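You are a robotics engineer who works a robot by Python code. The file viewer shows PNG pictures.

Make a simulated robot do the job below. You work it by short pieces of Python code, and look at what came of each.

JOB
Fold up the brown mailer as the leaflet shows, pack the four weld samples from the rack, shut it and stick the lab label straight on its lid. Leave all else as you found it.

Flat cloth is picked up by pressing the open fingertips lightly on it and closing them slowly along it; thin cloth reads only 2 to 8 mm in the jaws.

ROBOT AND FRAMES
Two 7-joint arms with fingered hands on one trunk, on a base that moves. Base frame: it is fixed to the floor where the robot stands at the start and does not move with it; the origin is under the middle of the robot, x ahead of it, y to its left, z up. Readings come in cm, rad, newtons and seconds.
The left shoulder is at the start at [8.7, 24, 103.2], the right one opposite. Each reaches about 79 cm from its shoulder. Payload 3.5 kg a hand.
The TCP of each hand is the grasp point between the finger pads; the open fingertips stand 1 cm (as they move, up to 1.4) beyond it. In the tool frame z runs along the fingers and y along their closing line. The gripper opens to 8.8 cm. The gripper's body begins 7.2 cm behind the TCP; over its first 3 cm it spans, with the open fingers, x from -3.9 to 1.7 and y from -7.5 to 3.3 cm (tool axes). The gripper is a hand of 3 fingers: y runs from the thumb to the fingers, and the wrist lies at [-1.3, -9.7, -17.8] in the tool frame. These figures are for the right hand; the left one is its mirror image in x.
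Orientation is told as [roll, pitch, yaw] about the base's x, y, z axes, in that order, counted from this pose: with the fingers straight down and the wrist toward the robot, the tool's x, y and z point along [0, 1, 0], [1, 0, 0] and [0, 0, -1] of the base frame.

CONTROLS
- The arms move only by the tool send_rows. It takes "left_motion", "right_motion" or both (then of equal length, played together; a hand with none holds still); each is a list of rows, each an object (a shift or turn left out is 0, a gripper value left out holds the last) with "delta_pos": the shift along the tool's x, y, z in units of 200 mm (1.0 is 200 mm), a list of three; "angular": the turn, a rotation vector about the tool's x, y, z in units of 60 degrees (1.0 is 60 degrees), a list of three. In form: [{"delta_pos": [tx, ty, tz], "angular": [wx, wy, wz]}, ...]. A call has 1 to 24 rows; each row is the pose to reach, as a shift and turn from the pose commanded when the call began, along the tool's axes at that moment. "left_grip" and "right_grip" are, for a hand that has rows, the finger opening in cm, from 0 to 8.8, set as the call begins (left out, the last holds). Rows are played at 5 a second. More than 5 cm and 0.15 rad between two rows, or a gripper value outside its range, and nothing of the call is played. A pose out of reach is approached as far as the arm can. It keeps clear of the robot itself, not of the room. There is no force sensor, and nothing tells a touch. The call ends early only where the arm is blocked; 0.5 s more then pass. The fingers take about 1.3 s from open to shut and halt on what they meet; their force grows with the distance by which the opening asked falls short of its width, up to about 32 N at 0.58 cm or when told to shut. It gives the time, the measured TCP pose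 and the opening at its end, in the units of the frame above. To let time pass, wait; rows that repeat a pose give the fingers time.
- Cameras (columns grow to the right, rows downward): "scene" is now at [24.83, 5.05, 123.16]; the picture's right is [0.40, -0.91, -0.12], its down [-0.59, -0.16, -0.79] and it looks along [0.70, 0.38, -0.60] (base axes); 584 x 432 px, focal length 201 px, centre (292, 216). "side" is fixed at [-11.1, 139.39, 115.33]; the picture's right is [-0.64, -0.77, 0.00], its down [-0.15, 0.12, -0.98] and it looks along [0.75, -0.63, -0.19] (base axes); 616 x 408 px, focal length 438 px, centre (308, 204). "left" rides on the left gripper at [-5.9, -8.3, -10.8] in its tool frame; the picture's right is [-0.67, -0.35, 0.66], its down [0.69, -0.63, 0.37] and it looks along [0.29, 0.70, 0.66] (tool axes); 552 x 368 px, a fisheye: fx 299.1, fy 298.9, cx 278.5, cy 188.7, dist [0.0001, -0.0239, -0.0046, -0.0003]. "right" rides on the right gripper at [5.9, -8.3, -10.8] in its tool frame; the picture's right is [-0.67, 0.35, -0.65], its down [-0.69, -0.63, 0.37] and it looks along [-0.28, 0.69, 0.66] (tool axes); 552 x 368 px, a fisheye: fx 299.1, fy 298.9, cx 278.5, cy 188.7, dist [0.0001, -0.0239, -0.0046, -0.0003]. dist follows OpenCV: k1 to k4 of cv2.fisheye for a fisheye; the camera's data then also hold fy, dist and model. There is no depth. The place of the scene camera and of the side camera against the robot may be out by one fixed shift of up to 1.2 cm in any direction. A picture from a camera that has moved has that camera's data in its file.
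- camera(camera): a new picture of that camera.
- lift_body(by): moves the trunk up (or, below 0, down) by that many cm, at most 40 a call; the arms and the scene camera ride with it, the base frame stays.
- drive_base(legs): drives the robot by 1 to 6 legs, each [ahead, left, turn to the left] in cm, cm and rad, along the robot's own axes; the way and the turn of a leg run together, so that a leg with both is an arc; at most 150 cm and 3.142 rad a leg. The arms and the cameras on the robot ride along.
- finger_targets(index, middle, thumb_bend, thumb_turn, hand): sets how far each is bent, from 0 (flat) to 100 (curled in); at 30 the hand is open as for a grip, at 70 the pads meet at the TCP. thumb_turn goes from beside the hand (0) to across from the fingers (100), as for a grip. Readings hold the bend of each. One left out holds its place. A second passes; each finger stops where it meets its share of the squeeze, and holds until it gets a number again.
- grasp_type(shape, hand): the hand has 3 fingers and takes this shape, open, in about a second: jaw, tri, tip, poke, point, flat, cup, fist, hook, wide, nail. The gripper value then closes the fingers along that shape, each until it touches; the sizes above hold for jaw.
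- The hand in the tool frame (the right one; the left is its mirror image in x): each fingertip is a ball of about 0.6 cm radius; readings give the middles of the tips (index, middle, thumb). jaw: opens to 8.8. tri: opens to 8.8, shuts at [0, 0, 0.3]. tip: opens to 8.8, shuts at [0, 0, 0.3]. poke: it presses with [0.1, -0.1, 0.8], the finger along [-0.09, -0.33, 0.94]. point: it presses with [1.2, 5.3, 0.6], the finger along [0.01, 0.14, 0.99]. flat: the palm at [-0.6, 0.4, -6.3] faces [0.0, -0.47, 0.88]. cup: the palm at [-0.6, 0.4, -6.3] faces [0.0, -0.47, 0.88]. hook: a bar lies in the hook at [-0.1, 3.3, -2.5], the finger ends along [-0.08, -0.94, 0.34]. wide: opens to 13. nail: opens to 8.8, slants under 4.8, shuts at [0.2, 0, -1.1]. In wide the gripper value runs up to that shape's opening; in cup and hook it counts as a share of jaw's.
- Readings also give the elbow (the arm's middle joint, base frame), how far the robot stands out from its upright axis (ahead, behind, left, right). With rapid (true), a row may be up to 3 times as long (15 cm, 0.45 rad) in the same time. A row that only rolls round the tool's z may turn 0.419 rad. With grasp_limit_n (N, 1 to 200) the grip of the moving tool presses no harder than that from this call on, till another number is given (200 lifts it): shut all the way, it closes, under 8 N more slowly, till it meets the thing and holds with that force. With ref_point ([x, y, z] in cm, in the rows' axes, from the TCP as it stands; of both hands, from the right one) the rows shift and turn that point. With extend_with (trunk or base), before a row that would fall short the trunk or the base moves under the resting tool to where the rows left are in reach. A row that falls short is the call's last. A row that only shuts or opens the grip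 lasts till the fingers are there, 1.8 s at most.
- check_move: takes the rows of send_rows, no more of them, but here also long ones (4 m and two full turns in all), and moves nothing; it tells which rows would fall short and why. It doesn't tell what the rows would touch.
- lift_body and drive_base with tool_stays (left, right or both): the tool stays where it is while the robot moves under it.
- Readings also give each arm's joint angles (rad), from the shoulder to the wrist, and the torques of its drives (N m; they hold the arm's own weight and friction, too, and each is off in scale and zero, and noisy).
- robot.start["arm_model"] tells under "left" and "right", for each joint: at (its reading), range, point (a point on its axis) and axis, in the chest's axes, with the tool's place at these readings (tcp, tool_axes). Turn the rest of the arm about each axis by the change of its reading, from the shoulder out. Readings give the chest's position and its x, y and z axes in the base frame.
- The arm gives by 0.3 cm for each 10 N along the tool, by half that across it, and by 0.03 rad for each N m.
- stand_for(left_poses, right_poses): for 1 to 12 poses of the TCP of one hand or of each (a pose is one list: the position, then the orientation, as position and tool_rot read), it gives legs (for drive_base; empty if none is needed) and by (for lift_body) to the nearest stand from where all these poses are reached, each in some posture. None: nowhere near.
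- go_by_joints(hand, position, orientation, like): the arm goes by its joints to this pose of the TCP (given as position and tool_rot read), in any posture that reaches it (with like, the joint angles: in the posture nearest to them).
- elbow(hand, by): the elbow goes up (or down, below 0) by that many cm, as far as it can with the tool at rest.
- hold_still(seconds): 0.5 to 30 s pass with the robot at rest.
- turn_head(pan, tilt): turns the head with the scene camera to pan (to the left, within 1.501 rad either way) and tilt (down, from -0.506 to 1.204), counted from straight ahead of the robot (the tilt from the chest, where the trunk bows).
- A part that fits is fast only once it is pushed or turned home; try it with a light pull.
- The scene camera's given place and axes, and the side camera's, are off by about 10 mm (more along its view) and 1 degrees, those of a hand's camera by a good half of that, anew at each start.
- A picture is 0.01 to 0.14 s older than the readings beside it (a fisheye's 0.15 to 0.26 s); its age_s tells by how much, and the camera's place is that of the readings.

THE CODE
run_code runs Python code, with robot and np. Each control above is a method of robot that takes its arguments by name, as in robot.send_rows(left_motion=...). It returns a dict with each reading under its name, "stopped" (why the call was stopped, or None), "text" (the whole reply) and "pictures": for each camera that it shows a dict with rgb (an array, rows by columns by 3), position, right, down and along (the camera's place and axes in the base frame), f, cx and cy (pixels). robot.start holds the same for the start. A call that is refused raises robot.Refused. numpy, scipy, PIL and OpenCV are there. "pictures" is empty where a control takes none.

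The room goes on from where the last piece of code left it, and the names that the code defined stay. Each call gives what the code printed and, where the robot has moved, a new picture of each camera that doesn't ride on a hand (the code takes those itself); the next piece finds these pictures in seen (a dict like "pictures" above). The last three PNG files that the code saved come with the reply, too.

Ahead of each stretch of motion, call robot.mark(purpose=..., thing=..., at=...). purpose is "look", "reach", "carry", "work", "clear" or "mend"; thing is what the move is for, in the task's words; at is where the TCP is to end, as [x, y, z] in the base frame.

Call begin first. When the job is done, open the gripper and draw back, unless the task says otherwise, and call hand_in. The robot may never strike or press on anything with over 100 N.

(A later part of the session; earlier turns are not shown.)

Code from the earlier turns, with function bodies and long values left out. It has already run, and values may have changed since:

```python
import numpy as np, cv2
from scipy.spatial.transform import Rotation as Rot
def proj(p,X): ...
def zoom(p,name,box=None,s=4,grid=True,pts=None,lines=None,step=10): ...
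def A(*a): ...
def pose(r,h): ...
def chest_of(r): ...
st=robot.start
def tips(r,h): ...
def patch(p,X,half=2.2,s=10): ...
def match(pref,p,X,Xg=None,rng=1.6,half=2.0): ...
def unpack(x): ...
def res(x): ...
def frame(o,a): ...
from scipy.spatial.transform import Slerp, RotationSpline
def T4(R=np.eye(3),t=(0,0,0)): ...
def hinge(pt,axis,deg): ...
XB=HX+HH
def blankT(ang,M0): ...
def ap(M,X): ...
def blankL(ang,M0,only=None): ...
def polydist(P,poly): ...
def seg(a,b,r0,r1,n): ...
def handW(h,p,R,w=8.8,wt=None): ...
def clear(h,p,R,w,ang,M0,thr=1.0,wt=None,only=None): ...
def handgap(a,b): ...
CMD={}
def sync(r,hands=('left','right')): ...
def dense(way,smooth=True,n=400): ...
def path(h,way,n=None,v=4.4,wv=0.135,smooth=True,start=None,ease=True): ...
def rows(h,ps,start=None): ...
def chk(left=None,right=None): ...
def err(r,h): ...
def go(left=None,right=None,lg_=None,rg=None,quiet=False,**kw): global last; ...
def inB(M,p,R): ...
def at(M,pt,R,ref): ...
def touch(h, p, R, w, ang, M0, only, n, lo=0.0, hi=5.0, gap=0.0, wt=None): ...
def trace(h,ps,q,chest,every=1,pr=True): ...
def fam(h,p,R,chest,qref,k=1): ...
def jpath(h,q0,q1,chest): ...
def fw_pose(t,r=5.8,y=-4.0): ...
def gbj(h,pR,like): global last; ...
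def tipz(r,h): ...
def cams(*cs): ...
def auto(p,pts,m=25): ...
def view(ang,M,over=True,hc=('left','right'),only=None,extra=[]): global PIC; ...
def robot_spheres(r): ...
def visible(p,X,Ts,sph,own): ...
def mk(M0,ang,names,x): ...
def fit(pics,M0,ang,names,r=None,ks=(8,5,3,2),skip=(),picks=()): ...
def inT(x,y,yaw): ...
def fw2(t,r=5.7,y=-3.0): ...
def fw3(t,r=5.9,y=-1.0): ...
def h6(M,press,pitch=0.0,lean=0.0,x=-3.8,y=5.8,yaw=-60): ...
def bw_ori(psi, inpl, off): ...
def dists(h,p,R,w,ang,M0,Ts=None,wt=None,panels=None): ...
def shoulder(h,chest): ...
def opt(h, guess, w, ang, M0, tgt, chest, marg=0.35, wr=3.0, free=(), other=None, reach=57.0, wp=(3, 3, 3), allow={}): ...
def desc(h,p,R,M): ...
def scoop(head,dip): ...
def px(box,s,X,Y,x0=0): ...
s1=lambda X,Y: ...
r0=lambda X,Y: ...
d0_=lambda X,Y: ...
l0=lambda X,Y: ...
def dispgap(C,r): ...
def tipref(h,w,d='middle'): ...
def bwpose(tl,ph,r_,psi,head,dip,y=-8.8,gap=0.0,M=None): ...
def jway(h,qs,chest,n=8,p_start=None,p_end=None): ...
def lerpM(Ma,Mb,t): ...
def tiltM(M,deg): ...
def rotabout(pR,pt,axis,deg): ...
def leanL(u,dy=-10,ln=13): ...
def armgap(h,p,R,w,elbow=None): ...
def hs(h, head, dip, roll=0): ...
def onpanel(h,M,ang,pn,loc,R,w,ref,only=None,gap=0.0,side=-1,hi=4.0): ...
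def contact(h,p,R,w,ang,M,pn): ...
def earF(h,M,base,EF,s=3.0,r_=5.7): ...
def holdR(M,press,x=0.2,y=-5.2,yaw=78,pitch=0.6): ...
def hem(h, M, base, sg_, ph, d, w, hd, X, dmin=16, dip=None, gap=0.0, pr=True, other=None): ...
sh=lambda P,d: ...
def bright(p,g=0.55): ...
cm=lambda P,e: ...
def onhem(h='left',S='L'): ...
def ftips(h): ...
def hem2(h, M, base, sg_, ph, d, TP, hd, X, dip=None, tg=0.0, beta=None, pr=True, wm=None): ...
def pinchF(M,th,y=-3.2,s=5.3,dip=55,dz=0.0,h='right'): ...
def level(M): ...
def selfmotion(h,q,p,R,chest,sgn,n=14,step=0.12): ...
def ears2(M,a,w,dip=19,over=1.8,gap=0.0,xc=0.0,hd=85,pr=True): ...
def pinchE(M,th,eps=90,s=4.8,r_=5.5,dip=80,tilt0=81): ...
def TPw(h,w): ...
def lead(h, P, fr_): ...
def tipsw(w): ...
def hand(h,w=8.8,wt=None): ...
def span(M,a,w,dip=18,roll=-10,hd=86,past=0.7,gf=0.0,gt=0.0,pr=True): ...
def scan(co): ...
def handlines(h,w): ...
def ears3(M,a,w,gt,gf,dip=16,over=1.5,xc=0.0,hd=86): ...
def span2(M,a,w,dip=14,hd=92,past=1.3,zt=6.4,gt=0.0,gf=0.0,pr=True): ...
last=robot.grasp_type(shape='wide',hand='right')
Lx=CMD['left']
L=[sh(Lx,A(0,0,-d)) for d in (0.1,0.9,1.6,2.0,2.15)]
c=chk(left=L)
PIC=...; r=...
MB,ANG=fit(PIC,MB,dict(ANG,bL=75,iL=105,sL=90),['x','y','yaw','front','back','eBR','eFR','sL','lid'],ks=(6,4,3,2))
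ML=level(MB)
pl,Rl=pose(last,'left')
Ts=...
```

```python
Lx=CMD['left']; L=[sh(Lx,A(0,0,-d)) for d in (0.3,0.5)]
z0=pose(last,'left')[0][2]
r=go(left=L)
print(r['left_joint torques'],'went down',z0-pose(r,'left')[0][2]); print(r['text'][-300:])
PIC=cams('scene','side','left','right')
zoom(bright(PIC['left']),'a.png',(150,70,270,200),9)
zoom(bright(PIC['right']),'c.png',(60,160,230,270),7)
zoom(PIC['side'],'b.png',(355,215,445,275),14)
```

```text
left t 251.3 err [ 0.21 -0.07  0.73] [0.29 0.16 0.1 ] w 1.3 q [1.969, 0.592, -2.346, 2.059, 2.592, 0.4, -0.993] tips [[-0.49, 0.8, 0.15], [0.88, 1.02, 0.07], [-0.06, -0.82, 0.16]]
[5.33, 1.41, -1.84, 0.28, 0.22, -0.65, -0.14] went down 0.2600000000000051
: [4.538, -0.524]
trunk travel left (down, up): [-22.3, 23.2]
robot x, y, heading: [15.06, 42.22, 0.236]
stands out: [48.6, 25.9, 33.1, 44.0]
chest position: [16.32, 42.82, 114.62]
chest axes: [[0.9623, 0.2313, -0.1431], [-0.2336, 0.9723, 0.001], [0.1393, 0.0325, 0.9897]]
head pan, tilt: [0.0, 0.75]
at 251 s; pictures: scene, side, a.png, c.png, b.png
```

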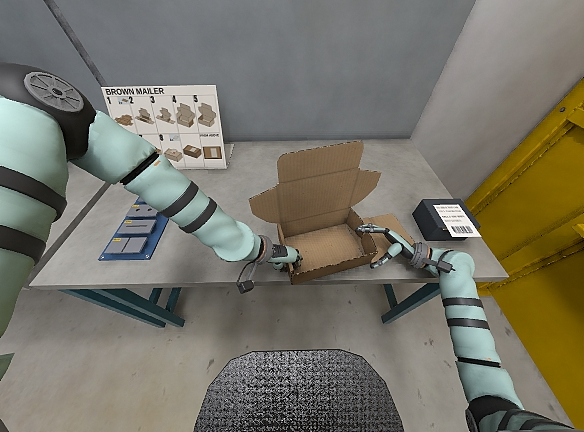

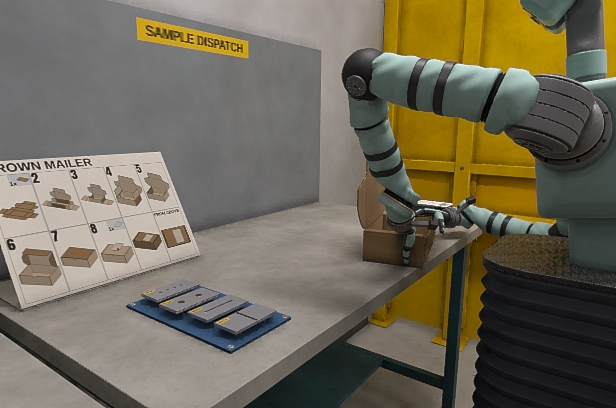

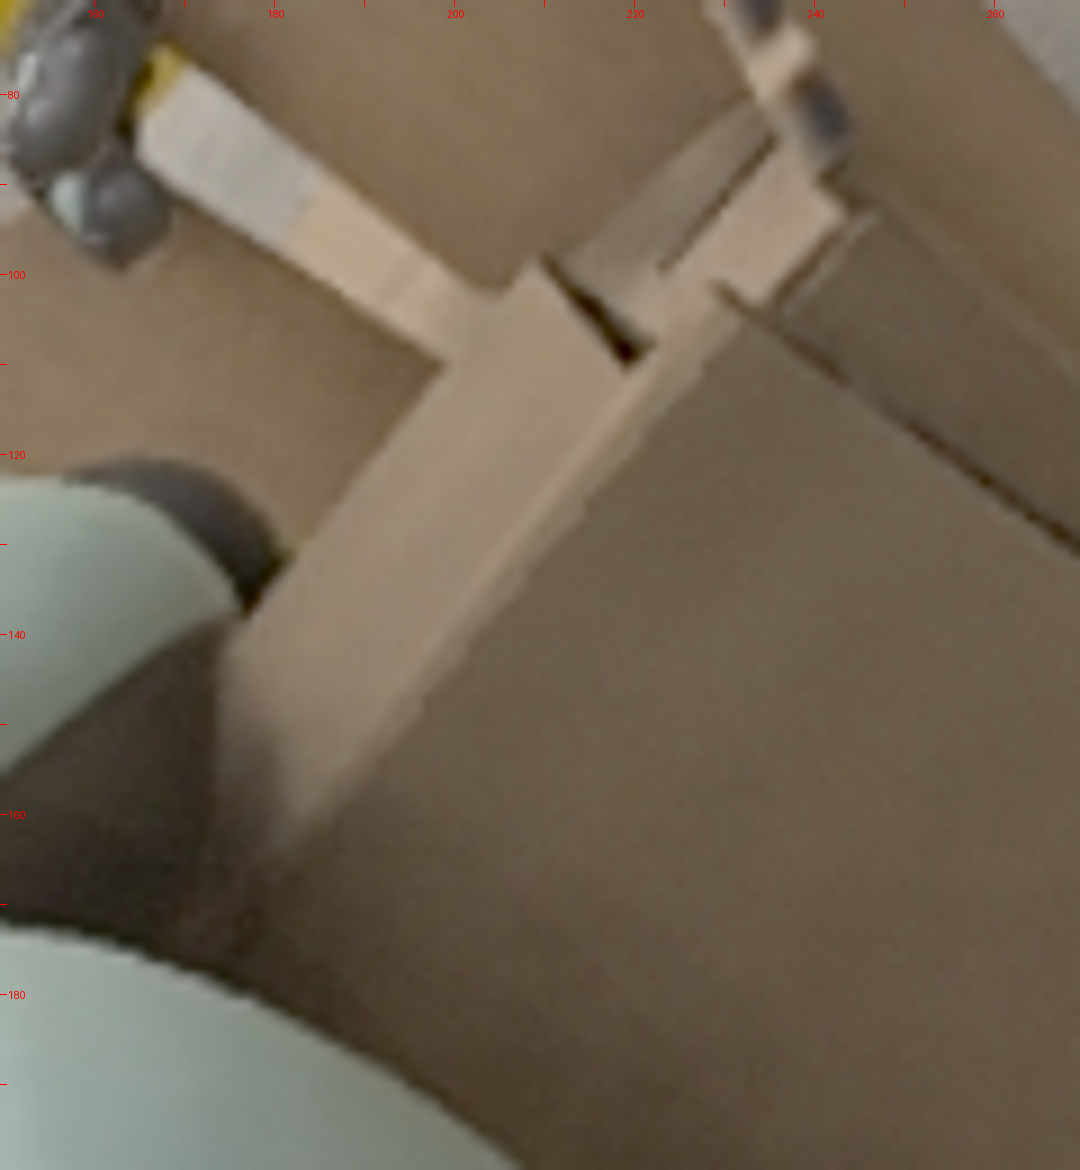

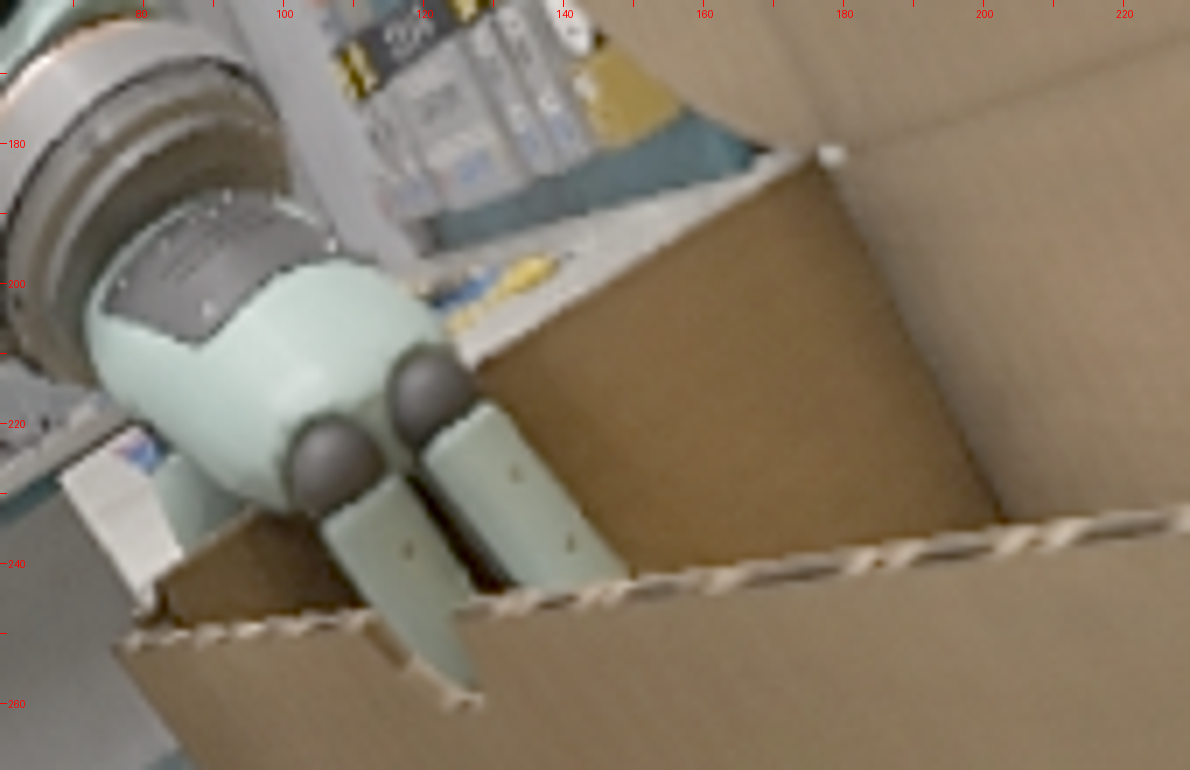

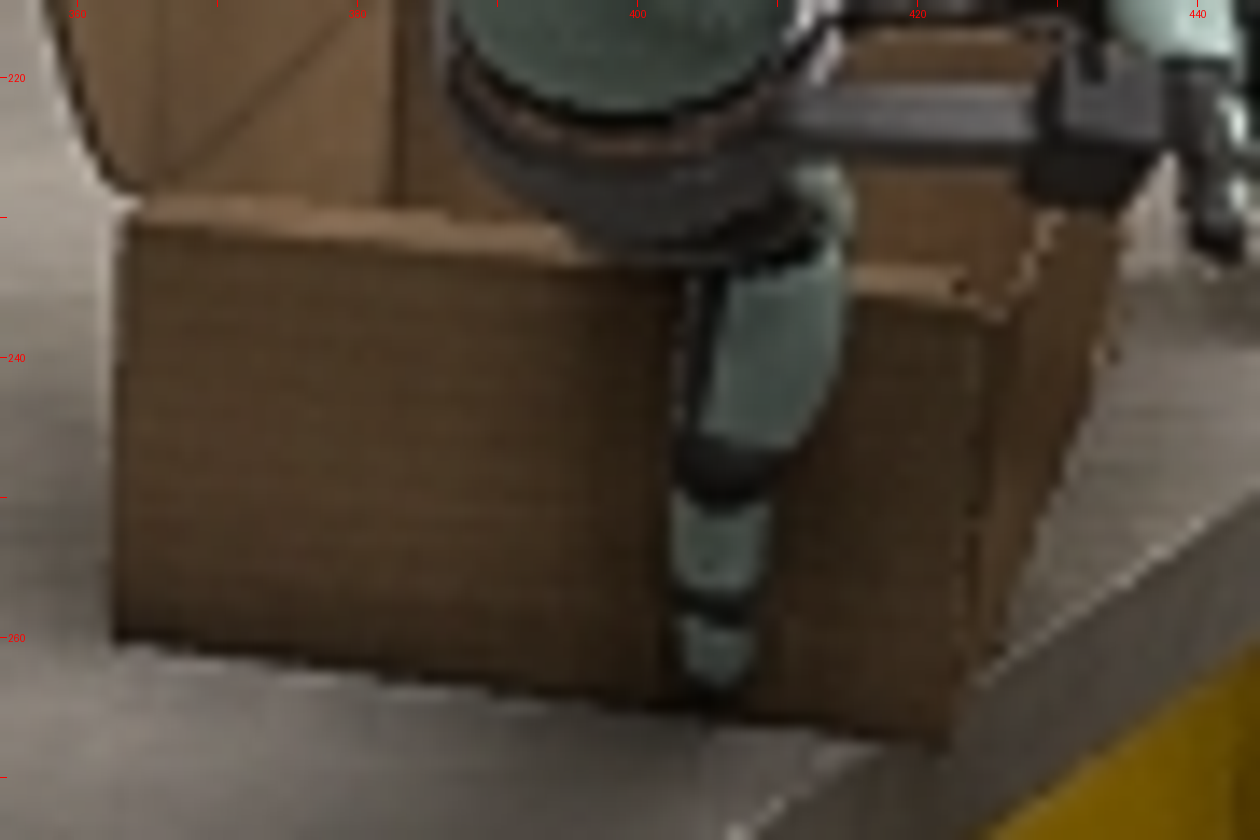

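```python
Pv=at(ML,A(2.5,2.5,11.5),hs('right',90,48,90),A(0,0,0.3))
pa,Ra=CMD['right']; sl=Slerp([0,1],Rot.from_matrix([Ra,Pv[1]])); Mi=np.linalg.inv(ML); print(ap(Mi,pa))
way=[(pa+ML[:3,:3]@A(0,-0.3,3.2),sl(0.04).as_matrix()),(ap(ML,A(-2.0,-7.5,12.8)),sl(0.35).as_matrix()),(ap(ML,A(0.8,-2,13.2)),sl(0.72).as_matrix()),Pv]
Rr=path('right',way); lp=(*pose(last,'left'),0.8)
for i,(p,R) in enumerate(Rr):
    w=max(1.5,8.8-(i+0.5)*0.2*6.8)
    print(i,ap(Mi,p).round(1),clear('right',p,R,w,ANG,MB,1.5),'disp %.1f'%armgap('right',p,R,w),handgap(lp,(p,R,w)))
q=trace('right',Rr,np.array(last['right_joint angles']),chest_of(last),every=3)
c=chk(right=Rr)
print(ap(Mi,Pv[0]+Pv[1]@A(5.9,-8.3,-10.8)))
```

```text
[-4.53 -9.91  5.86]
0 [ -4.6 -10.1   7.9] {'front': (0.09, 'thumb'), 'eFR': (0.09, 'thumb')} disp 3.6 (17.4, 'middle', 'index')
1 [ -4.1 -10.   10.6] {'front': (0.46, 'thumb'), 'eFR': (1.02, 'thumb')} disp 3.0 (17.4, 'middle', 'index')
2 [-3.3 -9.3 11.8] {} disp 2.5 (16.7, 'middle', 'index')
3 [-2.6 -8.4 12.5] {} disp 2.6 (15.9, 'middle', 'index')
4 [-2.  -7.4 12.8] {} disp 3.2 (15.0, 'middle', 'index')
5 [-1.4 -6.3 13. ] {} disp 4.3 (14.0, 'middle', 'index')
6 [-0.7 -5.1 13.1] {} disp 5.4 (12.9, 'middle', 'index')
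7 [-0.  -3.7 13.2] {} disp 6.7 (11.7, 'middle', 'index')
8 [ 0.6 -2.3 13.2] {} disp 8.1 (10.6, 'middle', 'index')
9 [ 1.3 -1.  13.1] {} disp 9.3 (9.5, 'middle', 'index')
10 [ 1.8  0.3 12.7] {'lid': (1.33, 'ring'), 'dR': (0.93, 'ring')} disp 10.5 (8.3, 'middle', 'index')
11 [ 2.3  1.6 12.1] {'lid': (0.11, 'ring'), 'dR': (0.03, 'wrist')} disp 11.6 (7.1, 'middle', 'index')
12 [ 2.5  2.3 11.7] {'lid': (-0.25, 'ring'), 'dR': (-0.53, 'wrist')} disp 12.2 (6.5, 'middle', 'index')
    0 e 0.0 0.00 [ 0.12  0.32  0.24  1.74  2.22 -1.51  0.3 ] m 0.64 elb [-27. -30.   6.] wr [  1. -35.   9.]
    3 e 0.0 0.00 [ 0.29  0.34  0.22  1.7   2.33 -1.67  0.16] m 0.53 elb [-22. -30.   7.] wr [  6. -34.  13.]
    6 e 0.0 0.00 [ 0.44  0.34  0.13  1.61  2.41 -1.81 -0.08] m 0.45 elb [-17. -29.   8.] wr [ 10. -30.  15.]
    9 e 0.0 0.00 [ 0.59  0.34 -0.    1.52  2.43 -1.89 -0.34] m 0.43 elb [-13. -28.  10.] wr [ 14. -25.  18.]
    12 e 0.0 0.00 [ 0.69  0.34 -0.14  1.45  2.42 -1.92 -0.59] m 0.45 elb [-11. -27.  11.] wr [ 16. -20.  19.]
every row is in reach
right fingertips at the last pose, as now bent (base frame): [[58.2, 50.8, 95.0], [59.4, 51.6, 95.0], [62.2, 44.3, 88.4]]
[ -3.4 -11.1  14.2]
at 251 s; pictures: scene, side
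```

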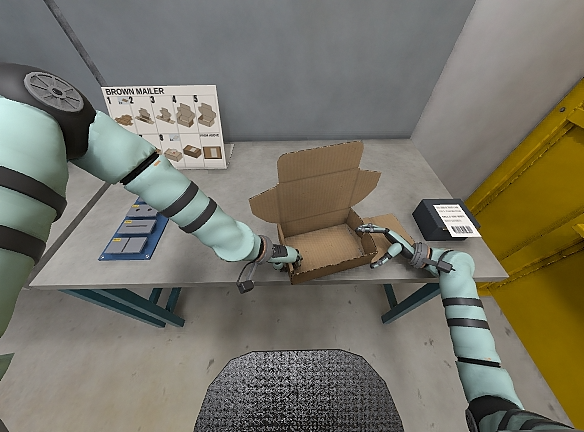

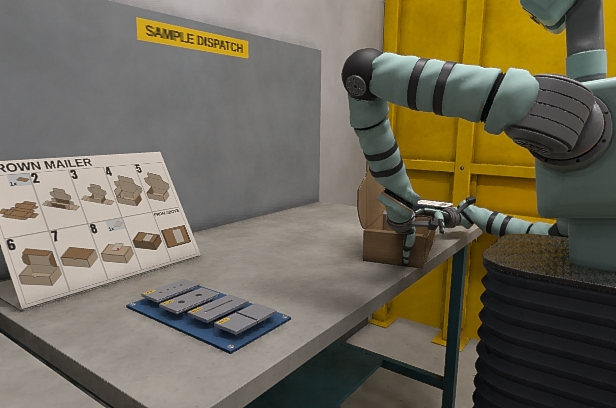

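```python
Pv=at(ML,A(1.5,3.0,11.0),hs('right',74,50,90),A(0,0,0.3))
sl=Slerp([0,1],Rot.from_matrix([Ra,Pv[1]]))
way=[(pa+ML[:3,:3]@A(-0.4,-0.4,3.4),sl(0.04).as_matrix()),(ap(ML,A(-2.6,-7.0,12.8)),sl(0.35).as_matrix()),(ap(ML,A(-0.3,-1.5,13.2)),sl(0.72).as_matrix()),Pv]
Rr=path('right',way); ok=True
for i,(p,R) in enumerate(Rr):
    cl=clear('right',p,R,8.8,ANG,MB,1.5); print(i,ap(Mi,p).round(1),cl,'disp %.1f'%armgap('right',p,R,8.8),handgap(lp,(p,R,8.8))[0])
    if i>1 and cl and min(v[0] for v in cl.values())<0.7: ok=False
if ok:
    robot.mark(purpose='look',thing='tabs of the left inner wall, on the way to press the hem',at=[float(x) for x in Pv[0]])
    r=go(right=Rr,left=[sh(CMD['left'],A(0,0,0.3))])
    PIC=cams('scene','side','left','right')
    zoom(bright(PIC['right']),'a.png',None,2.3)
    b=auto(PIC['right'],ap(MB,[[-7.4,10.7,0],[7.4,10.7,0],[-7.4,10.7,3],[7.4,10.7,3]]),20); print(b)
    zoom(bright(PIC['right']),'b.png',b,7)
```

```text
0 [ -4.8 -10.2   7.9] {'front': (0.58, 'thumb'), 'eFR': (0.58, 'thumb')} disp 3.9 17.6
1 [-4.6 -9.9 10.8] {'front': (0.93, 'thumb'), 'eFR': (1.33, 'thumb')} disp 4.0 17.5
2 [-3.8 -8.9 12. ] {'front': (1.15, 'thumb')} disp 4.1 16.7
3 [-3.  -7.7 12.6] {} disp 4.6 15.7
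4 [-2.4 -6.6 12.9] {} disp 5.3 14.6
5 [-1.8 -5.3 13. ] {} disp 6.5 13.4
6 [-1.2 -3.8 13.1] {} disp 8.0 12.1
7 [-0.6 -2.3 13.2] {} disp 9.3 10.9
8 [-0.  -0.8 13.1] {} disp 10.8 9.7
9 [ 0.6  0.6 12.6] {} disp 11.9 8.2
10 [ 1.2  2.1 11.7] {} disp 13.0 6.6
11 [ 1.4  2.8 11.2] {} disp 13.6 5.9
left t 254.2 err [ 0.16 -0.14  0.44] [0.19 0.11 0.04] w 1.32 q [1.974, 0.593, -2.347, 2.066, 2.592, 0.407, -0.993] tips [[-0.36, 0.95, 0.19], [0.88, 1.02, 0.07], [-0.06, -0.82, 0.16]]
right t 254.2 err [-0.22  0.06 -0.06] [-0.21  0.14 -0.07] w 9.13 q [0.476, 0.215, -0.009, 1.787, 2.056, -1.784, -0.45] tips [[0.5, 4.9, 0.17], [-0.88, 5.09, 0.34], [0.01, -5.07, -0.02]]
(38, 163, 241, 321)
at 254 s; pictures: scene, side, a.png, b.png
```

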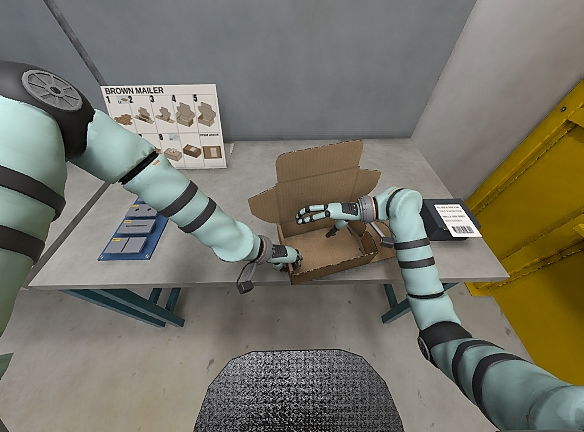

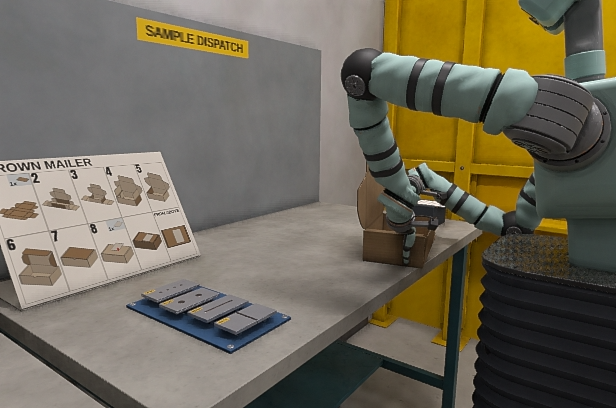

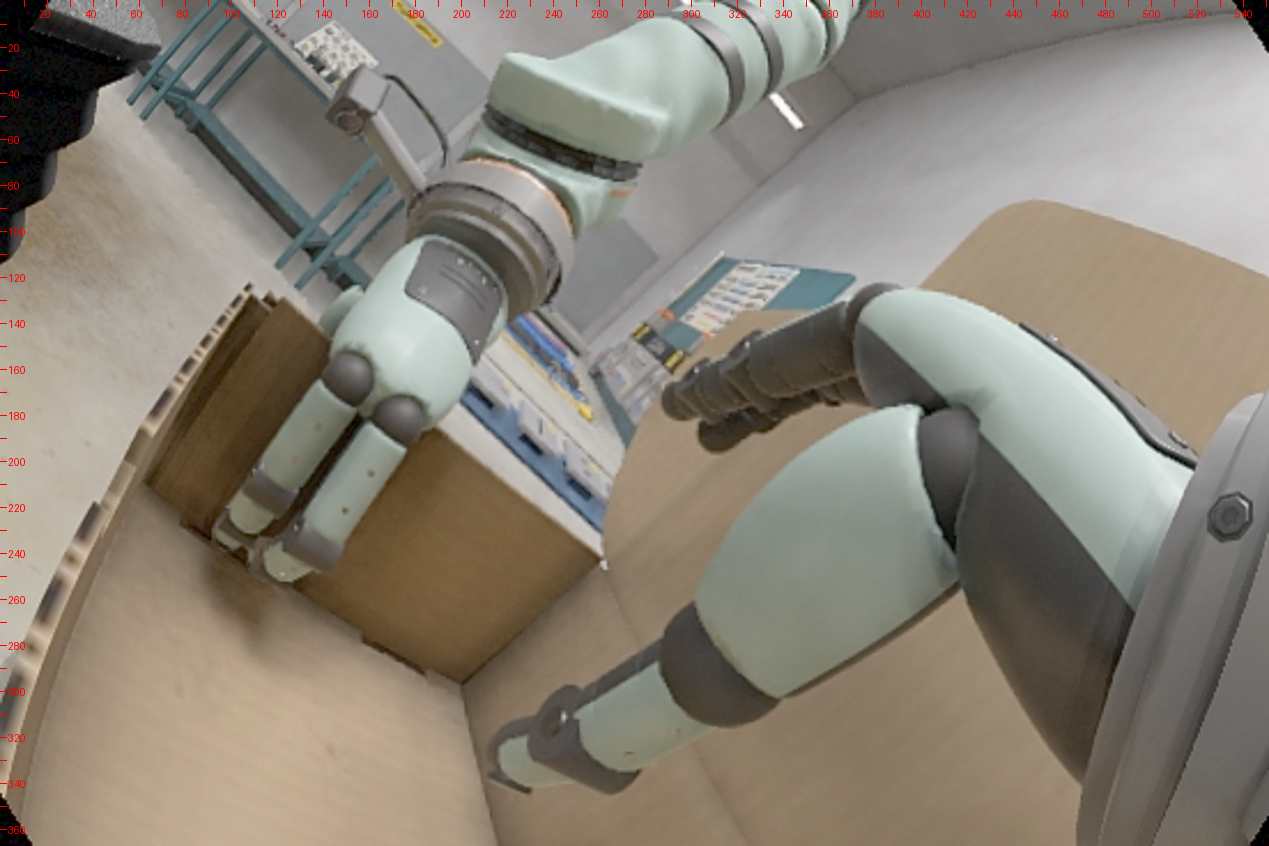

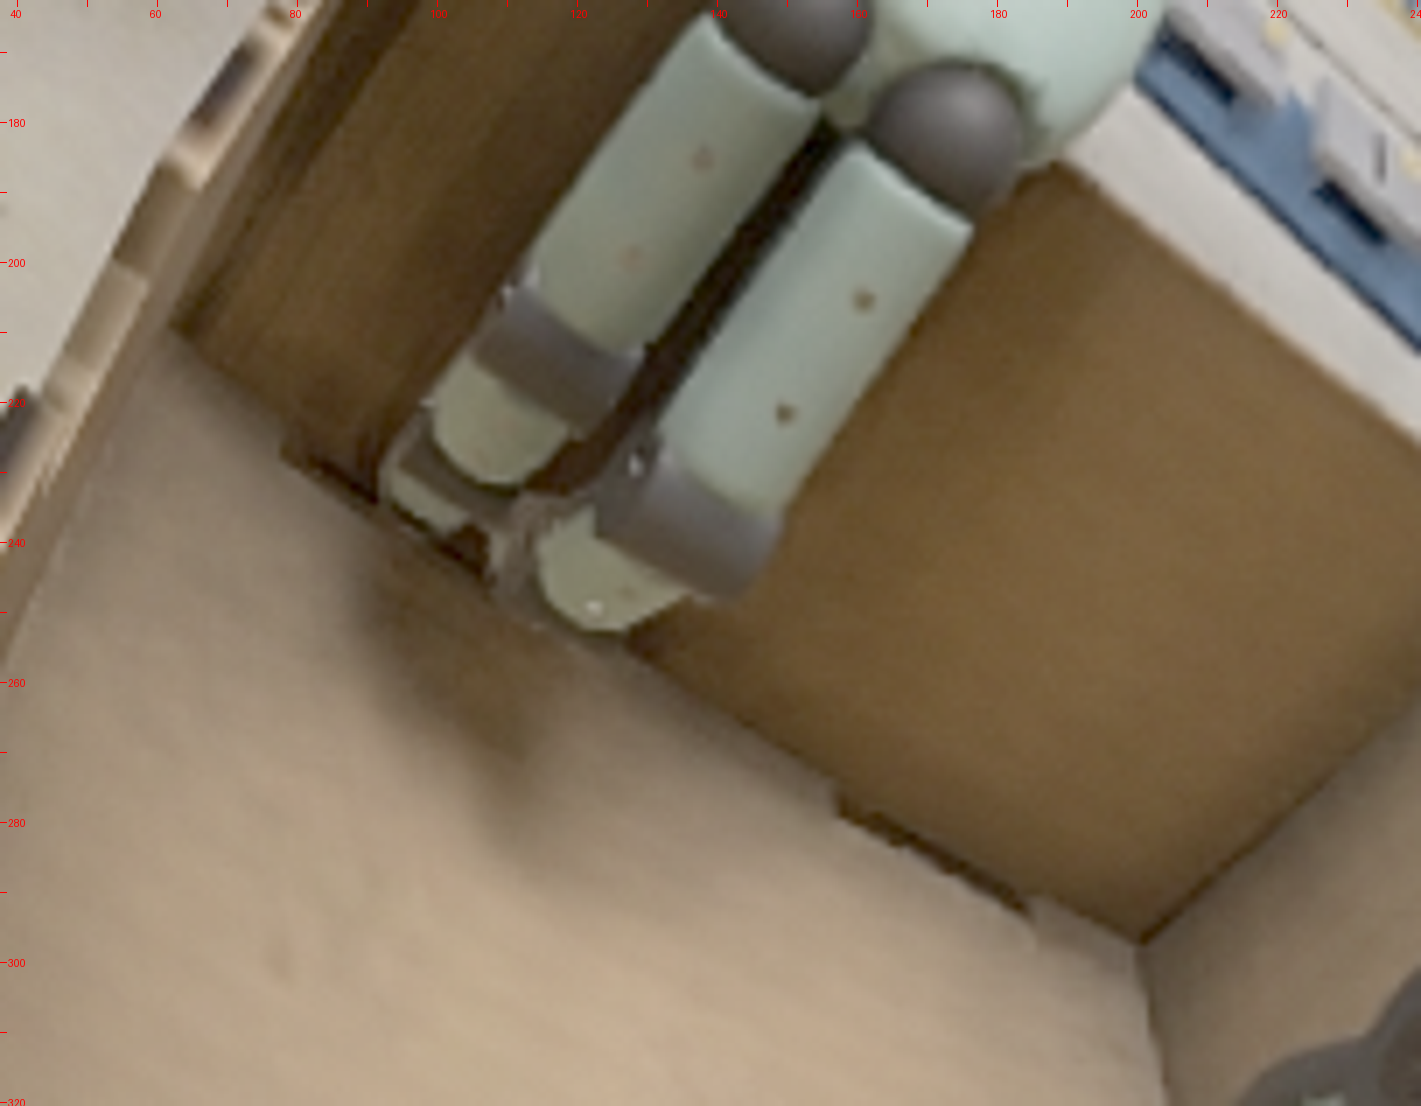

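```python
MB,ANG=fit(PIC,MB,dict(ANG,bL=62,iL=118,sL=90),['x','y','yaw','front','back','eBR','eFR','sL','lid'],ks=(6,4,3,2)); ML=level(MB)
zoom(bright(PIC['right']),'a.png',(148,262,212,312),20)
zoom(bright(PIC['right']),'b.png',(55,200,120,255),20)
zoom(bright(PIC['right']),'c.png',(90,110,150,165),20)
for nm,pts in dict(slot=[[2.7,10.8,.1],[5.2,10.8,.1],[2.7,10.6,.1]],bot=[[6.85,10.7,.1],[6.85,10.7,.4],[2.7,10.7,.4]],corner=[[7.33,10.95,0.1],[7.33,8,0.1]]).items(): print(nm,proj(PIC['right'],ap(MB,pts)).round(1).tolist())
```

```text
in T [ 8.59 -4.69  0.1 ] rpy [ 0.    0.   14.17] {'front': 85.5, 'back': 89.4, 'eBR': 72.7, 'eFR': 79.3, 'eBL': 89.0, 'eFL': 89.0, 'lid': -1.2, 'sL': 88.0, 'bL': 62.0, 'iL': 118.0} med 0.8
slot [[158.8, 276.5], [181.3, 289.0], [158.9, 278.0]]
bot [[195.4, 297.2], [197.5, 295.4], [160.9, 275.2]]
corner [[199.0, 297.3], [203.8, 321.4]]
at 254 s; pictures: a.png, b.png, c.png
```

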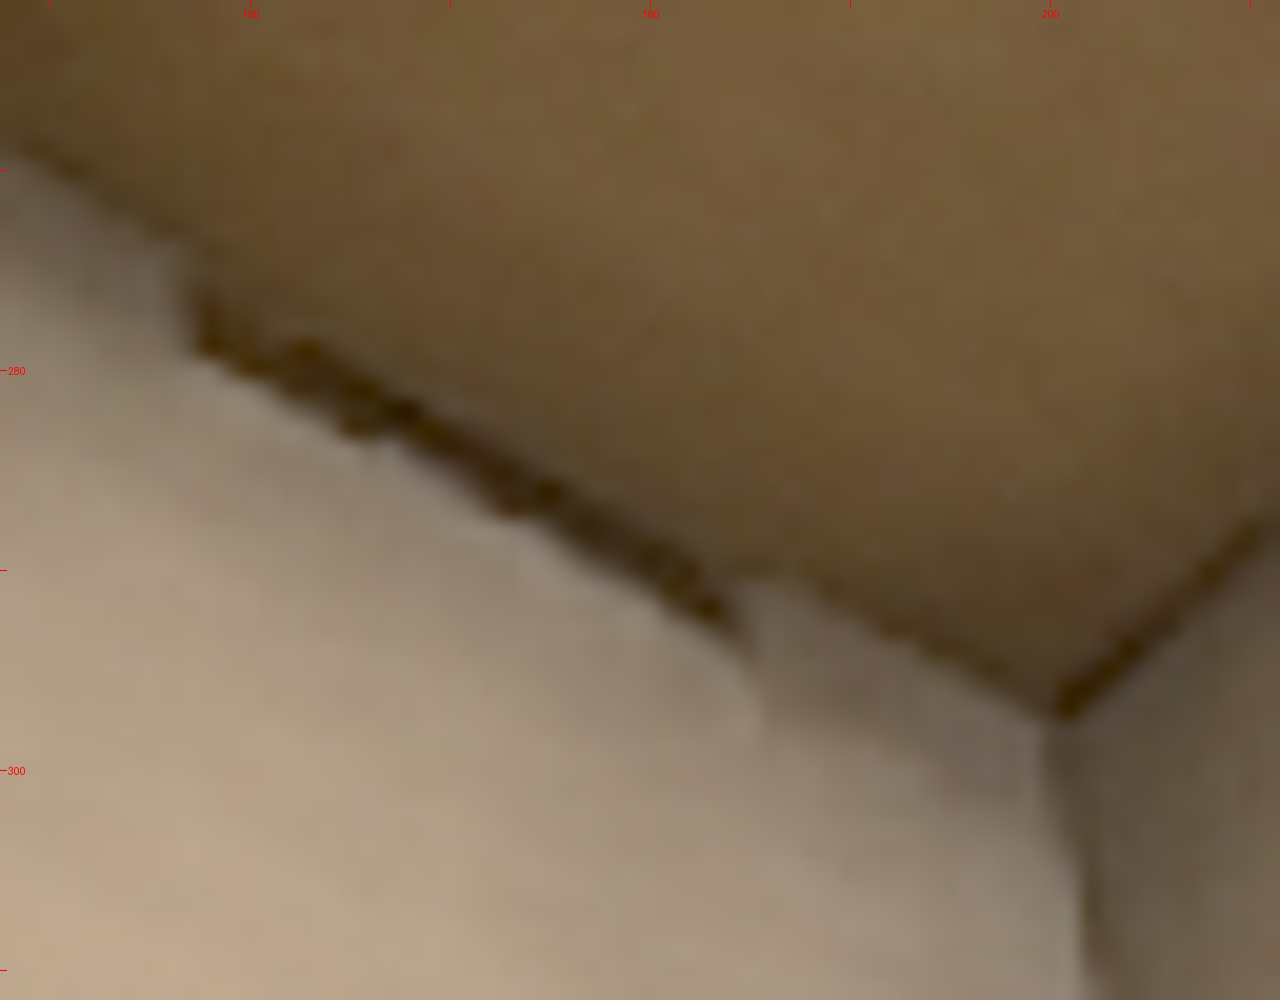

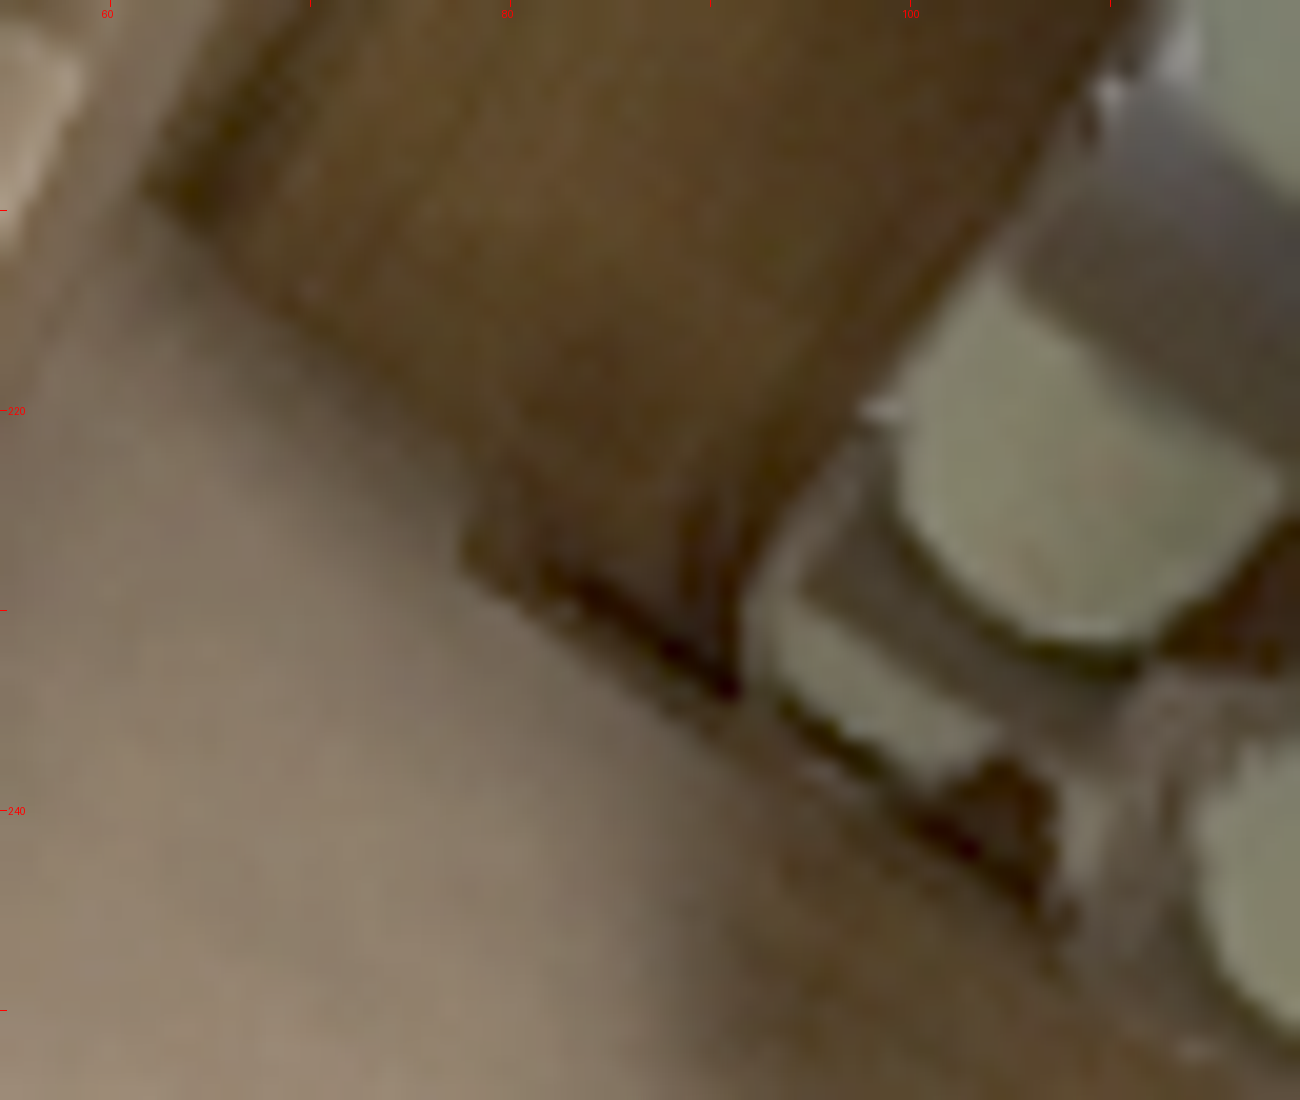

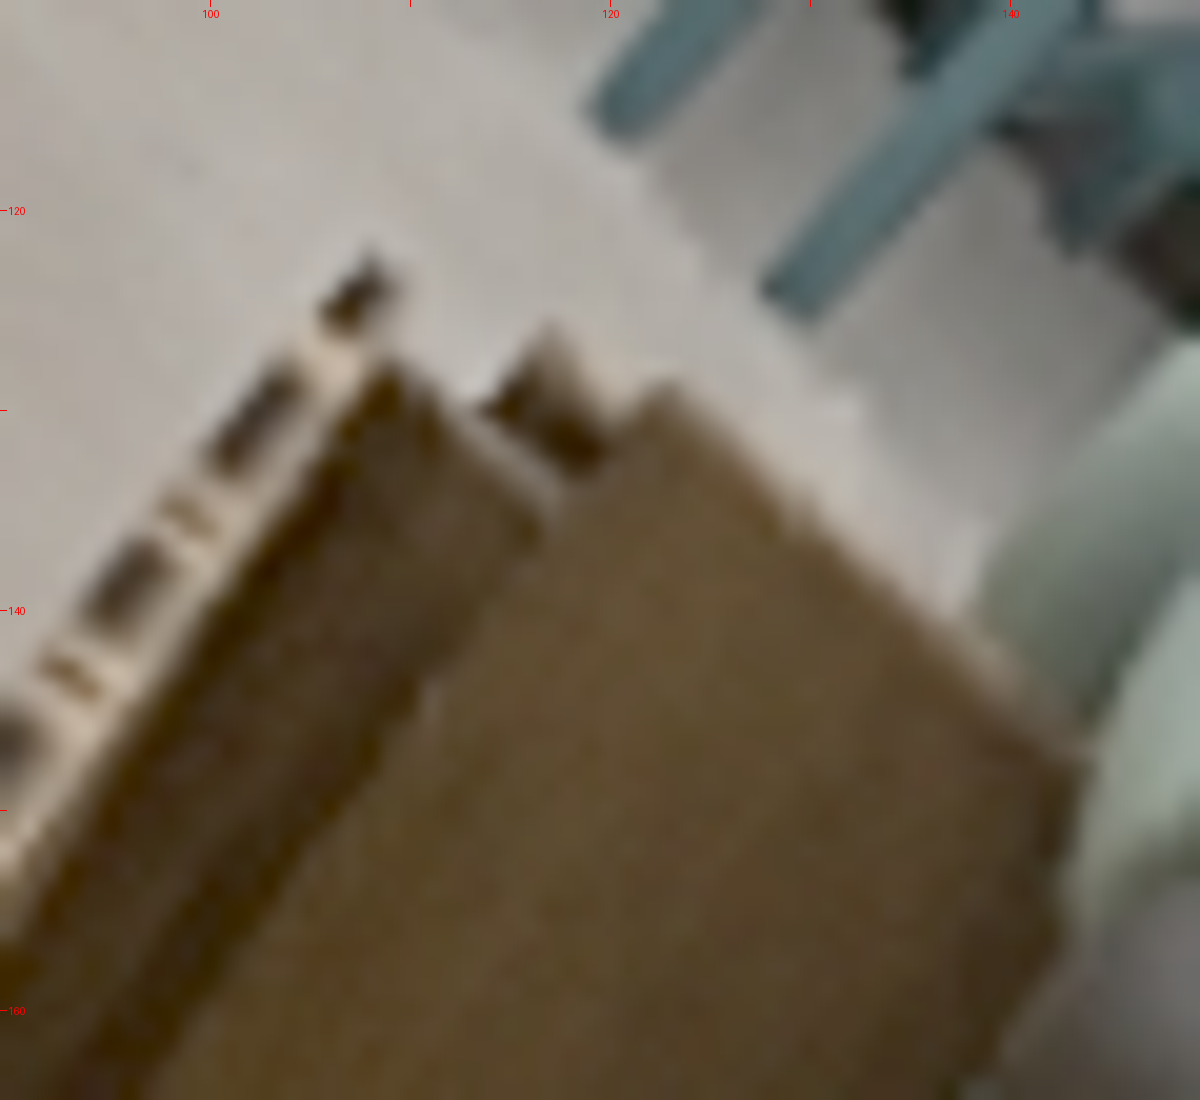

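```python
Lx=CMD['left']; L=[sh(Lx,A(0,0,-d)) for d in (0.45,0.8,0.8)]
z0=pose(last,'left')[0][2]
robot.mark(purpose='work',thing='top of the left hem of the brown mailer, pressed down',at=[float(x) for x in L[-1][0]])
r=go(left=L,grasp_limit_n=6)
print(r['left_joint torques'],'went down',z0-pose(r,'left')[0][2])
PIC=cams('scene','side','left','right')
zoom(bright(PIC['right']),'a.png',(148,262,212,312),20)
zoom(bright(PIC['left']),'b.png',(150,70,270,200),9)
zoom(bright(PIC['right']),'c.png',(90,110,150,165),20)
```

```text
left t 255.2 err [0.23 0.05 0.82] [ 0.2  -0.02  0.05] w 1.18 q [1.96, 0.59, -2.349, 2.056, 2.581, 0.41, -0.995] tips [[-0.54, 1.05, 0.17], [0.94, 1.14, 0.23], [-0.03, -0.77, 0.2]]
[5.23, 0.15, -1.82, 0.03, 0.4, -0.78, -0.05] went down 0.4200000000000017
at 255 s; pictures: scene, side, a.png, b.png, c.png
```

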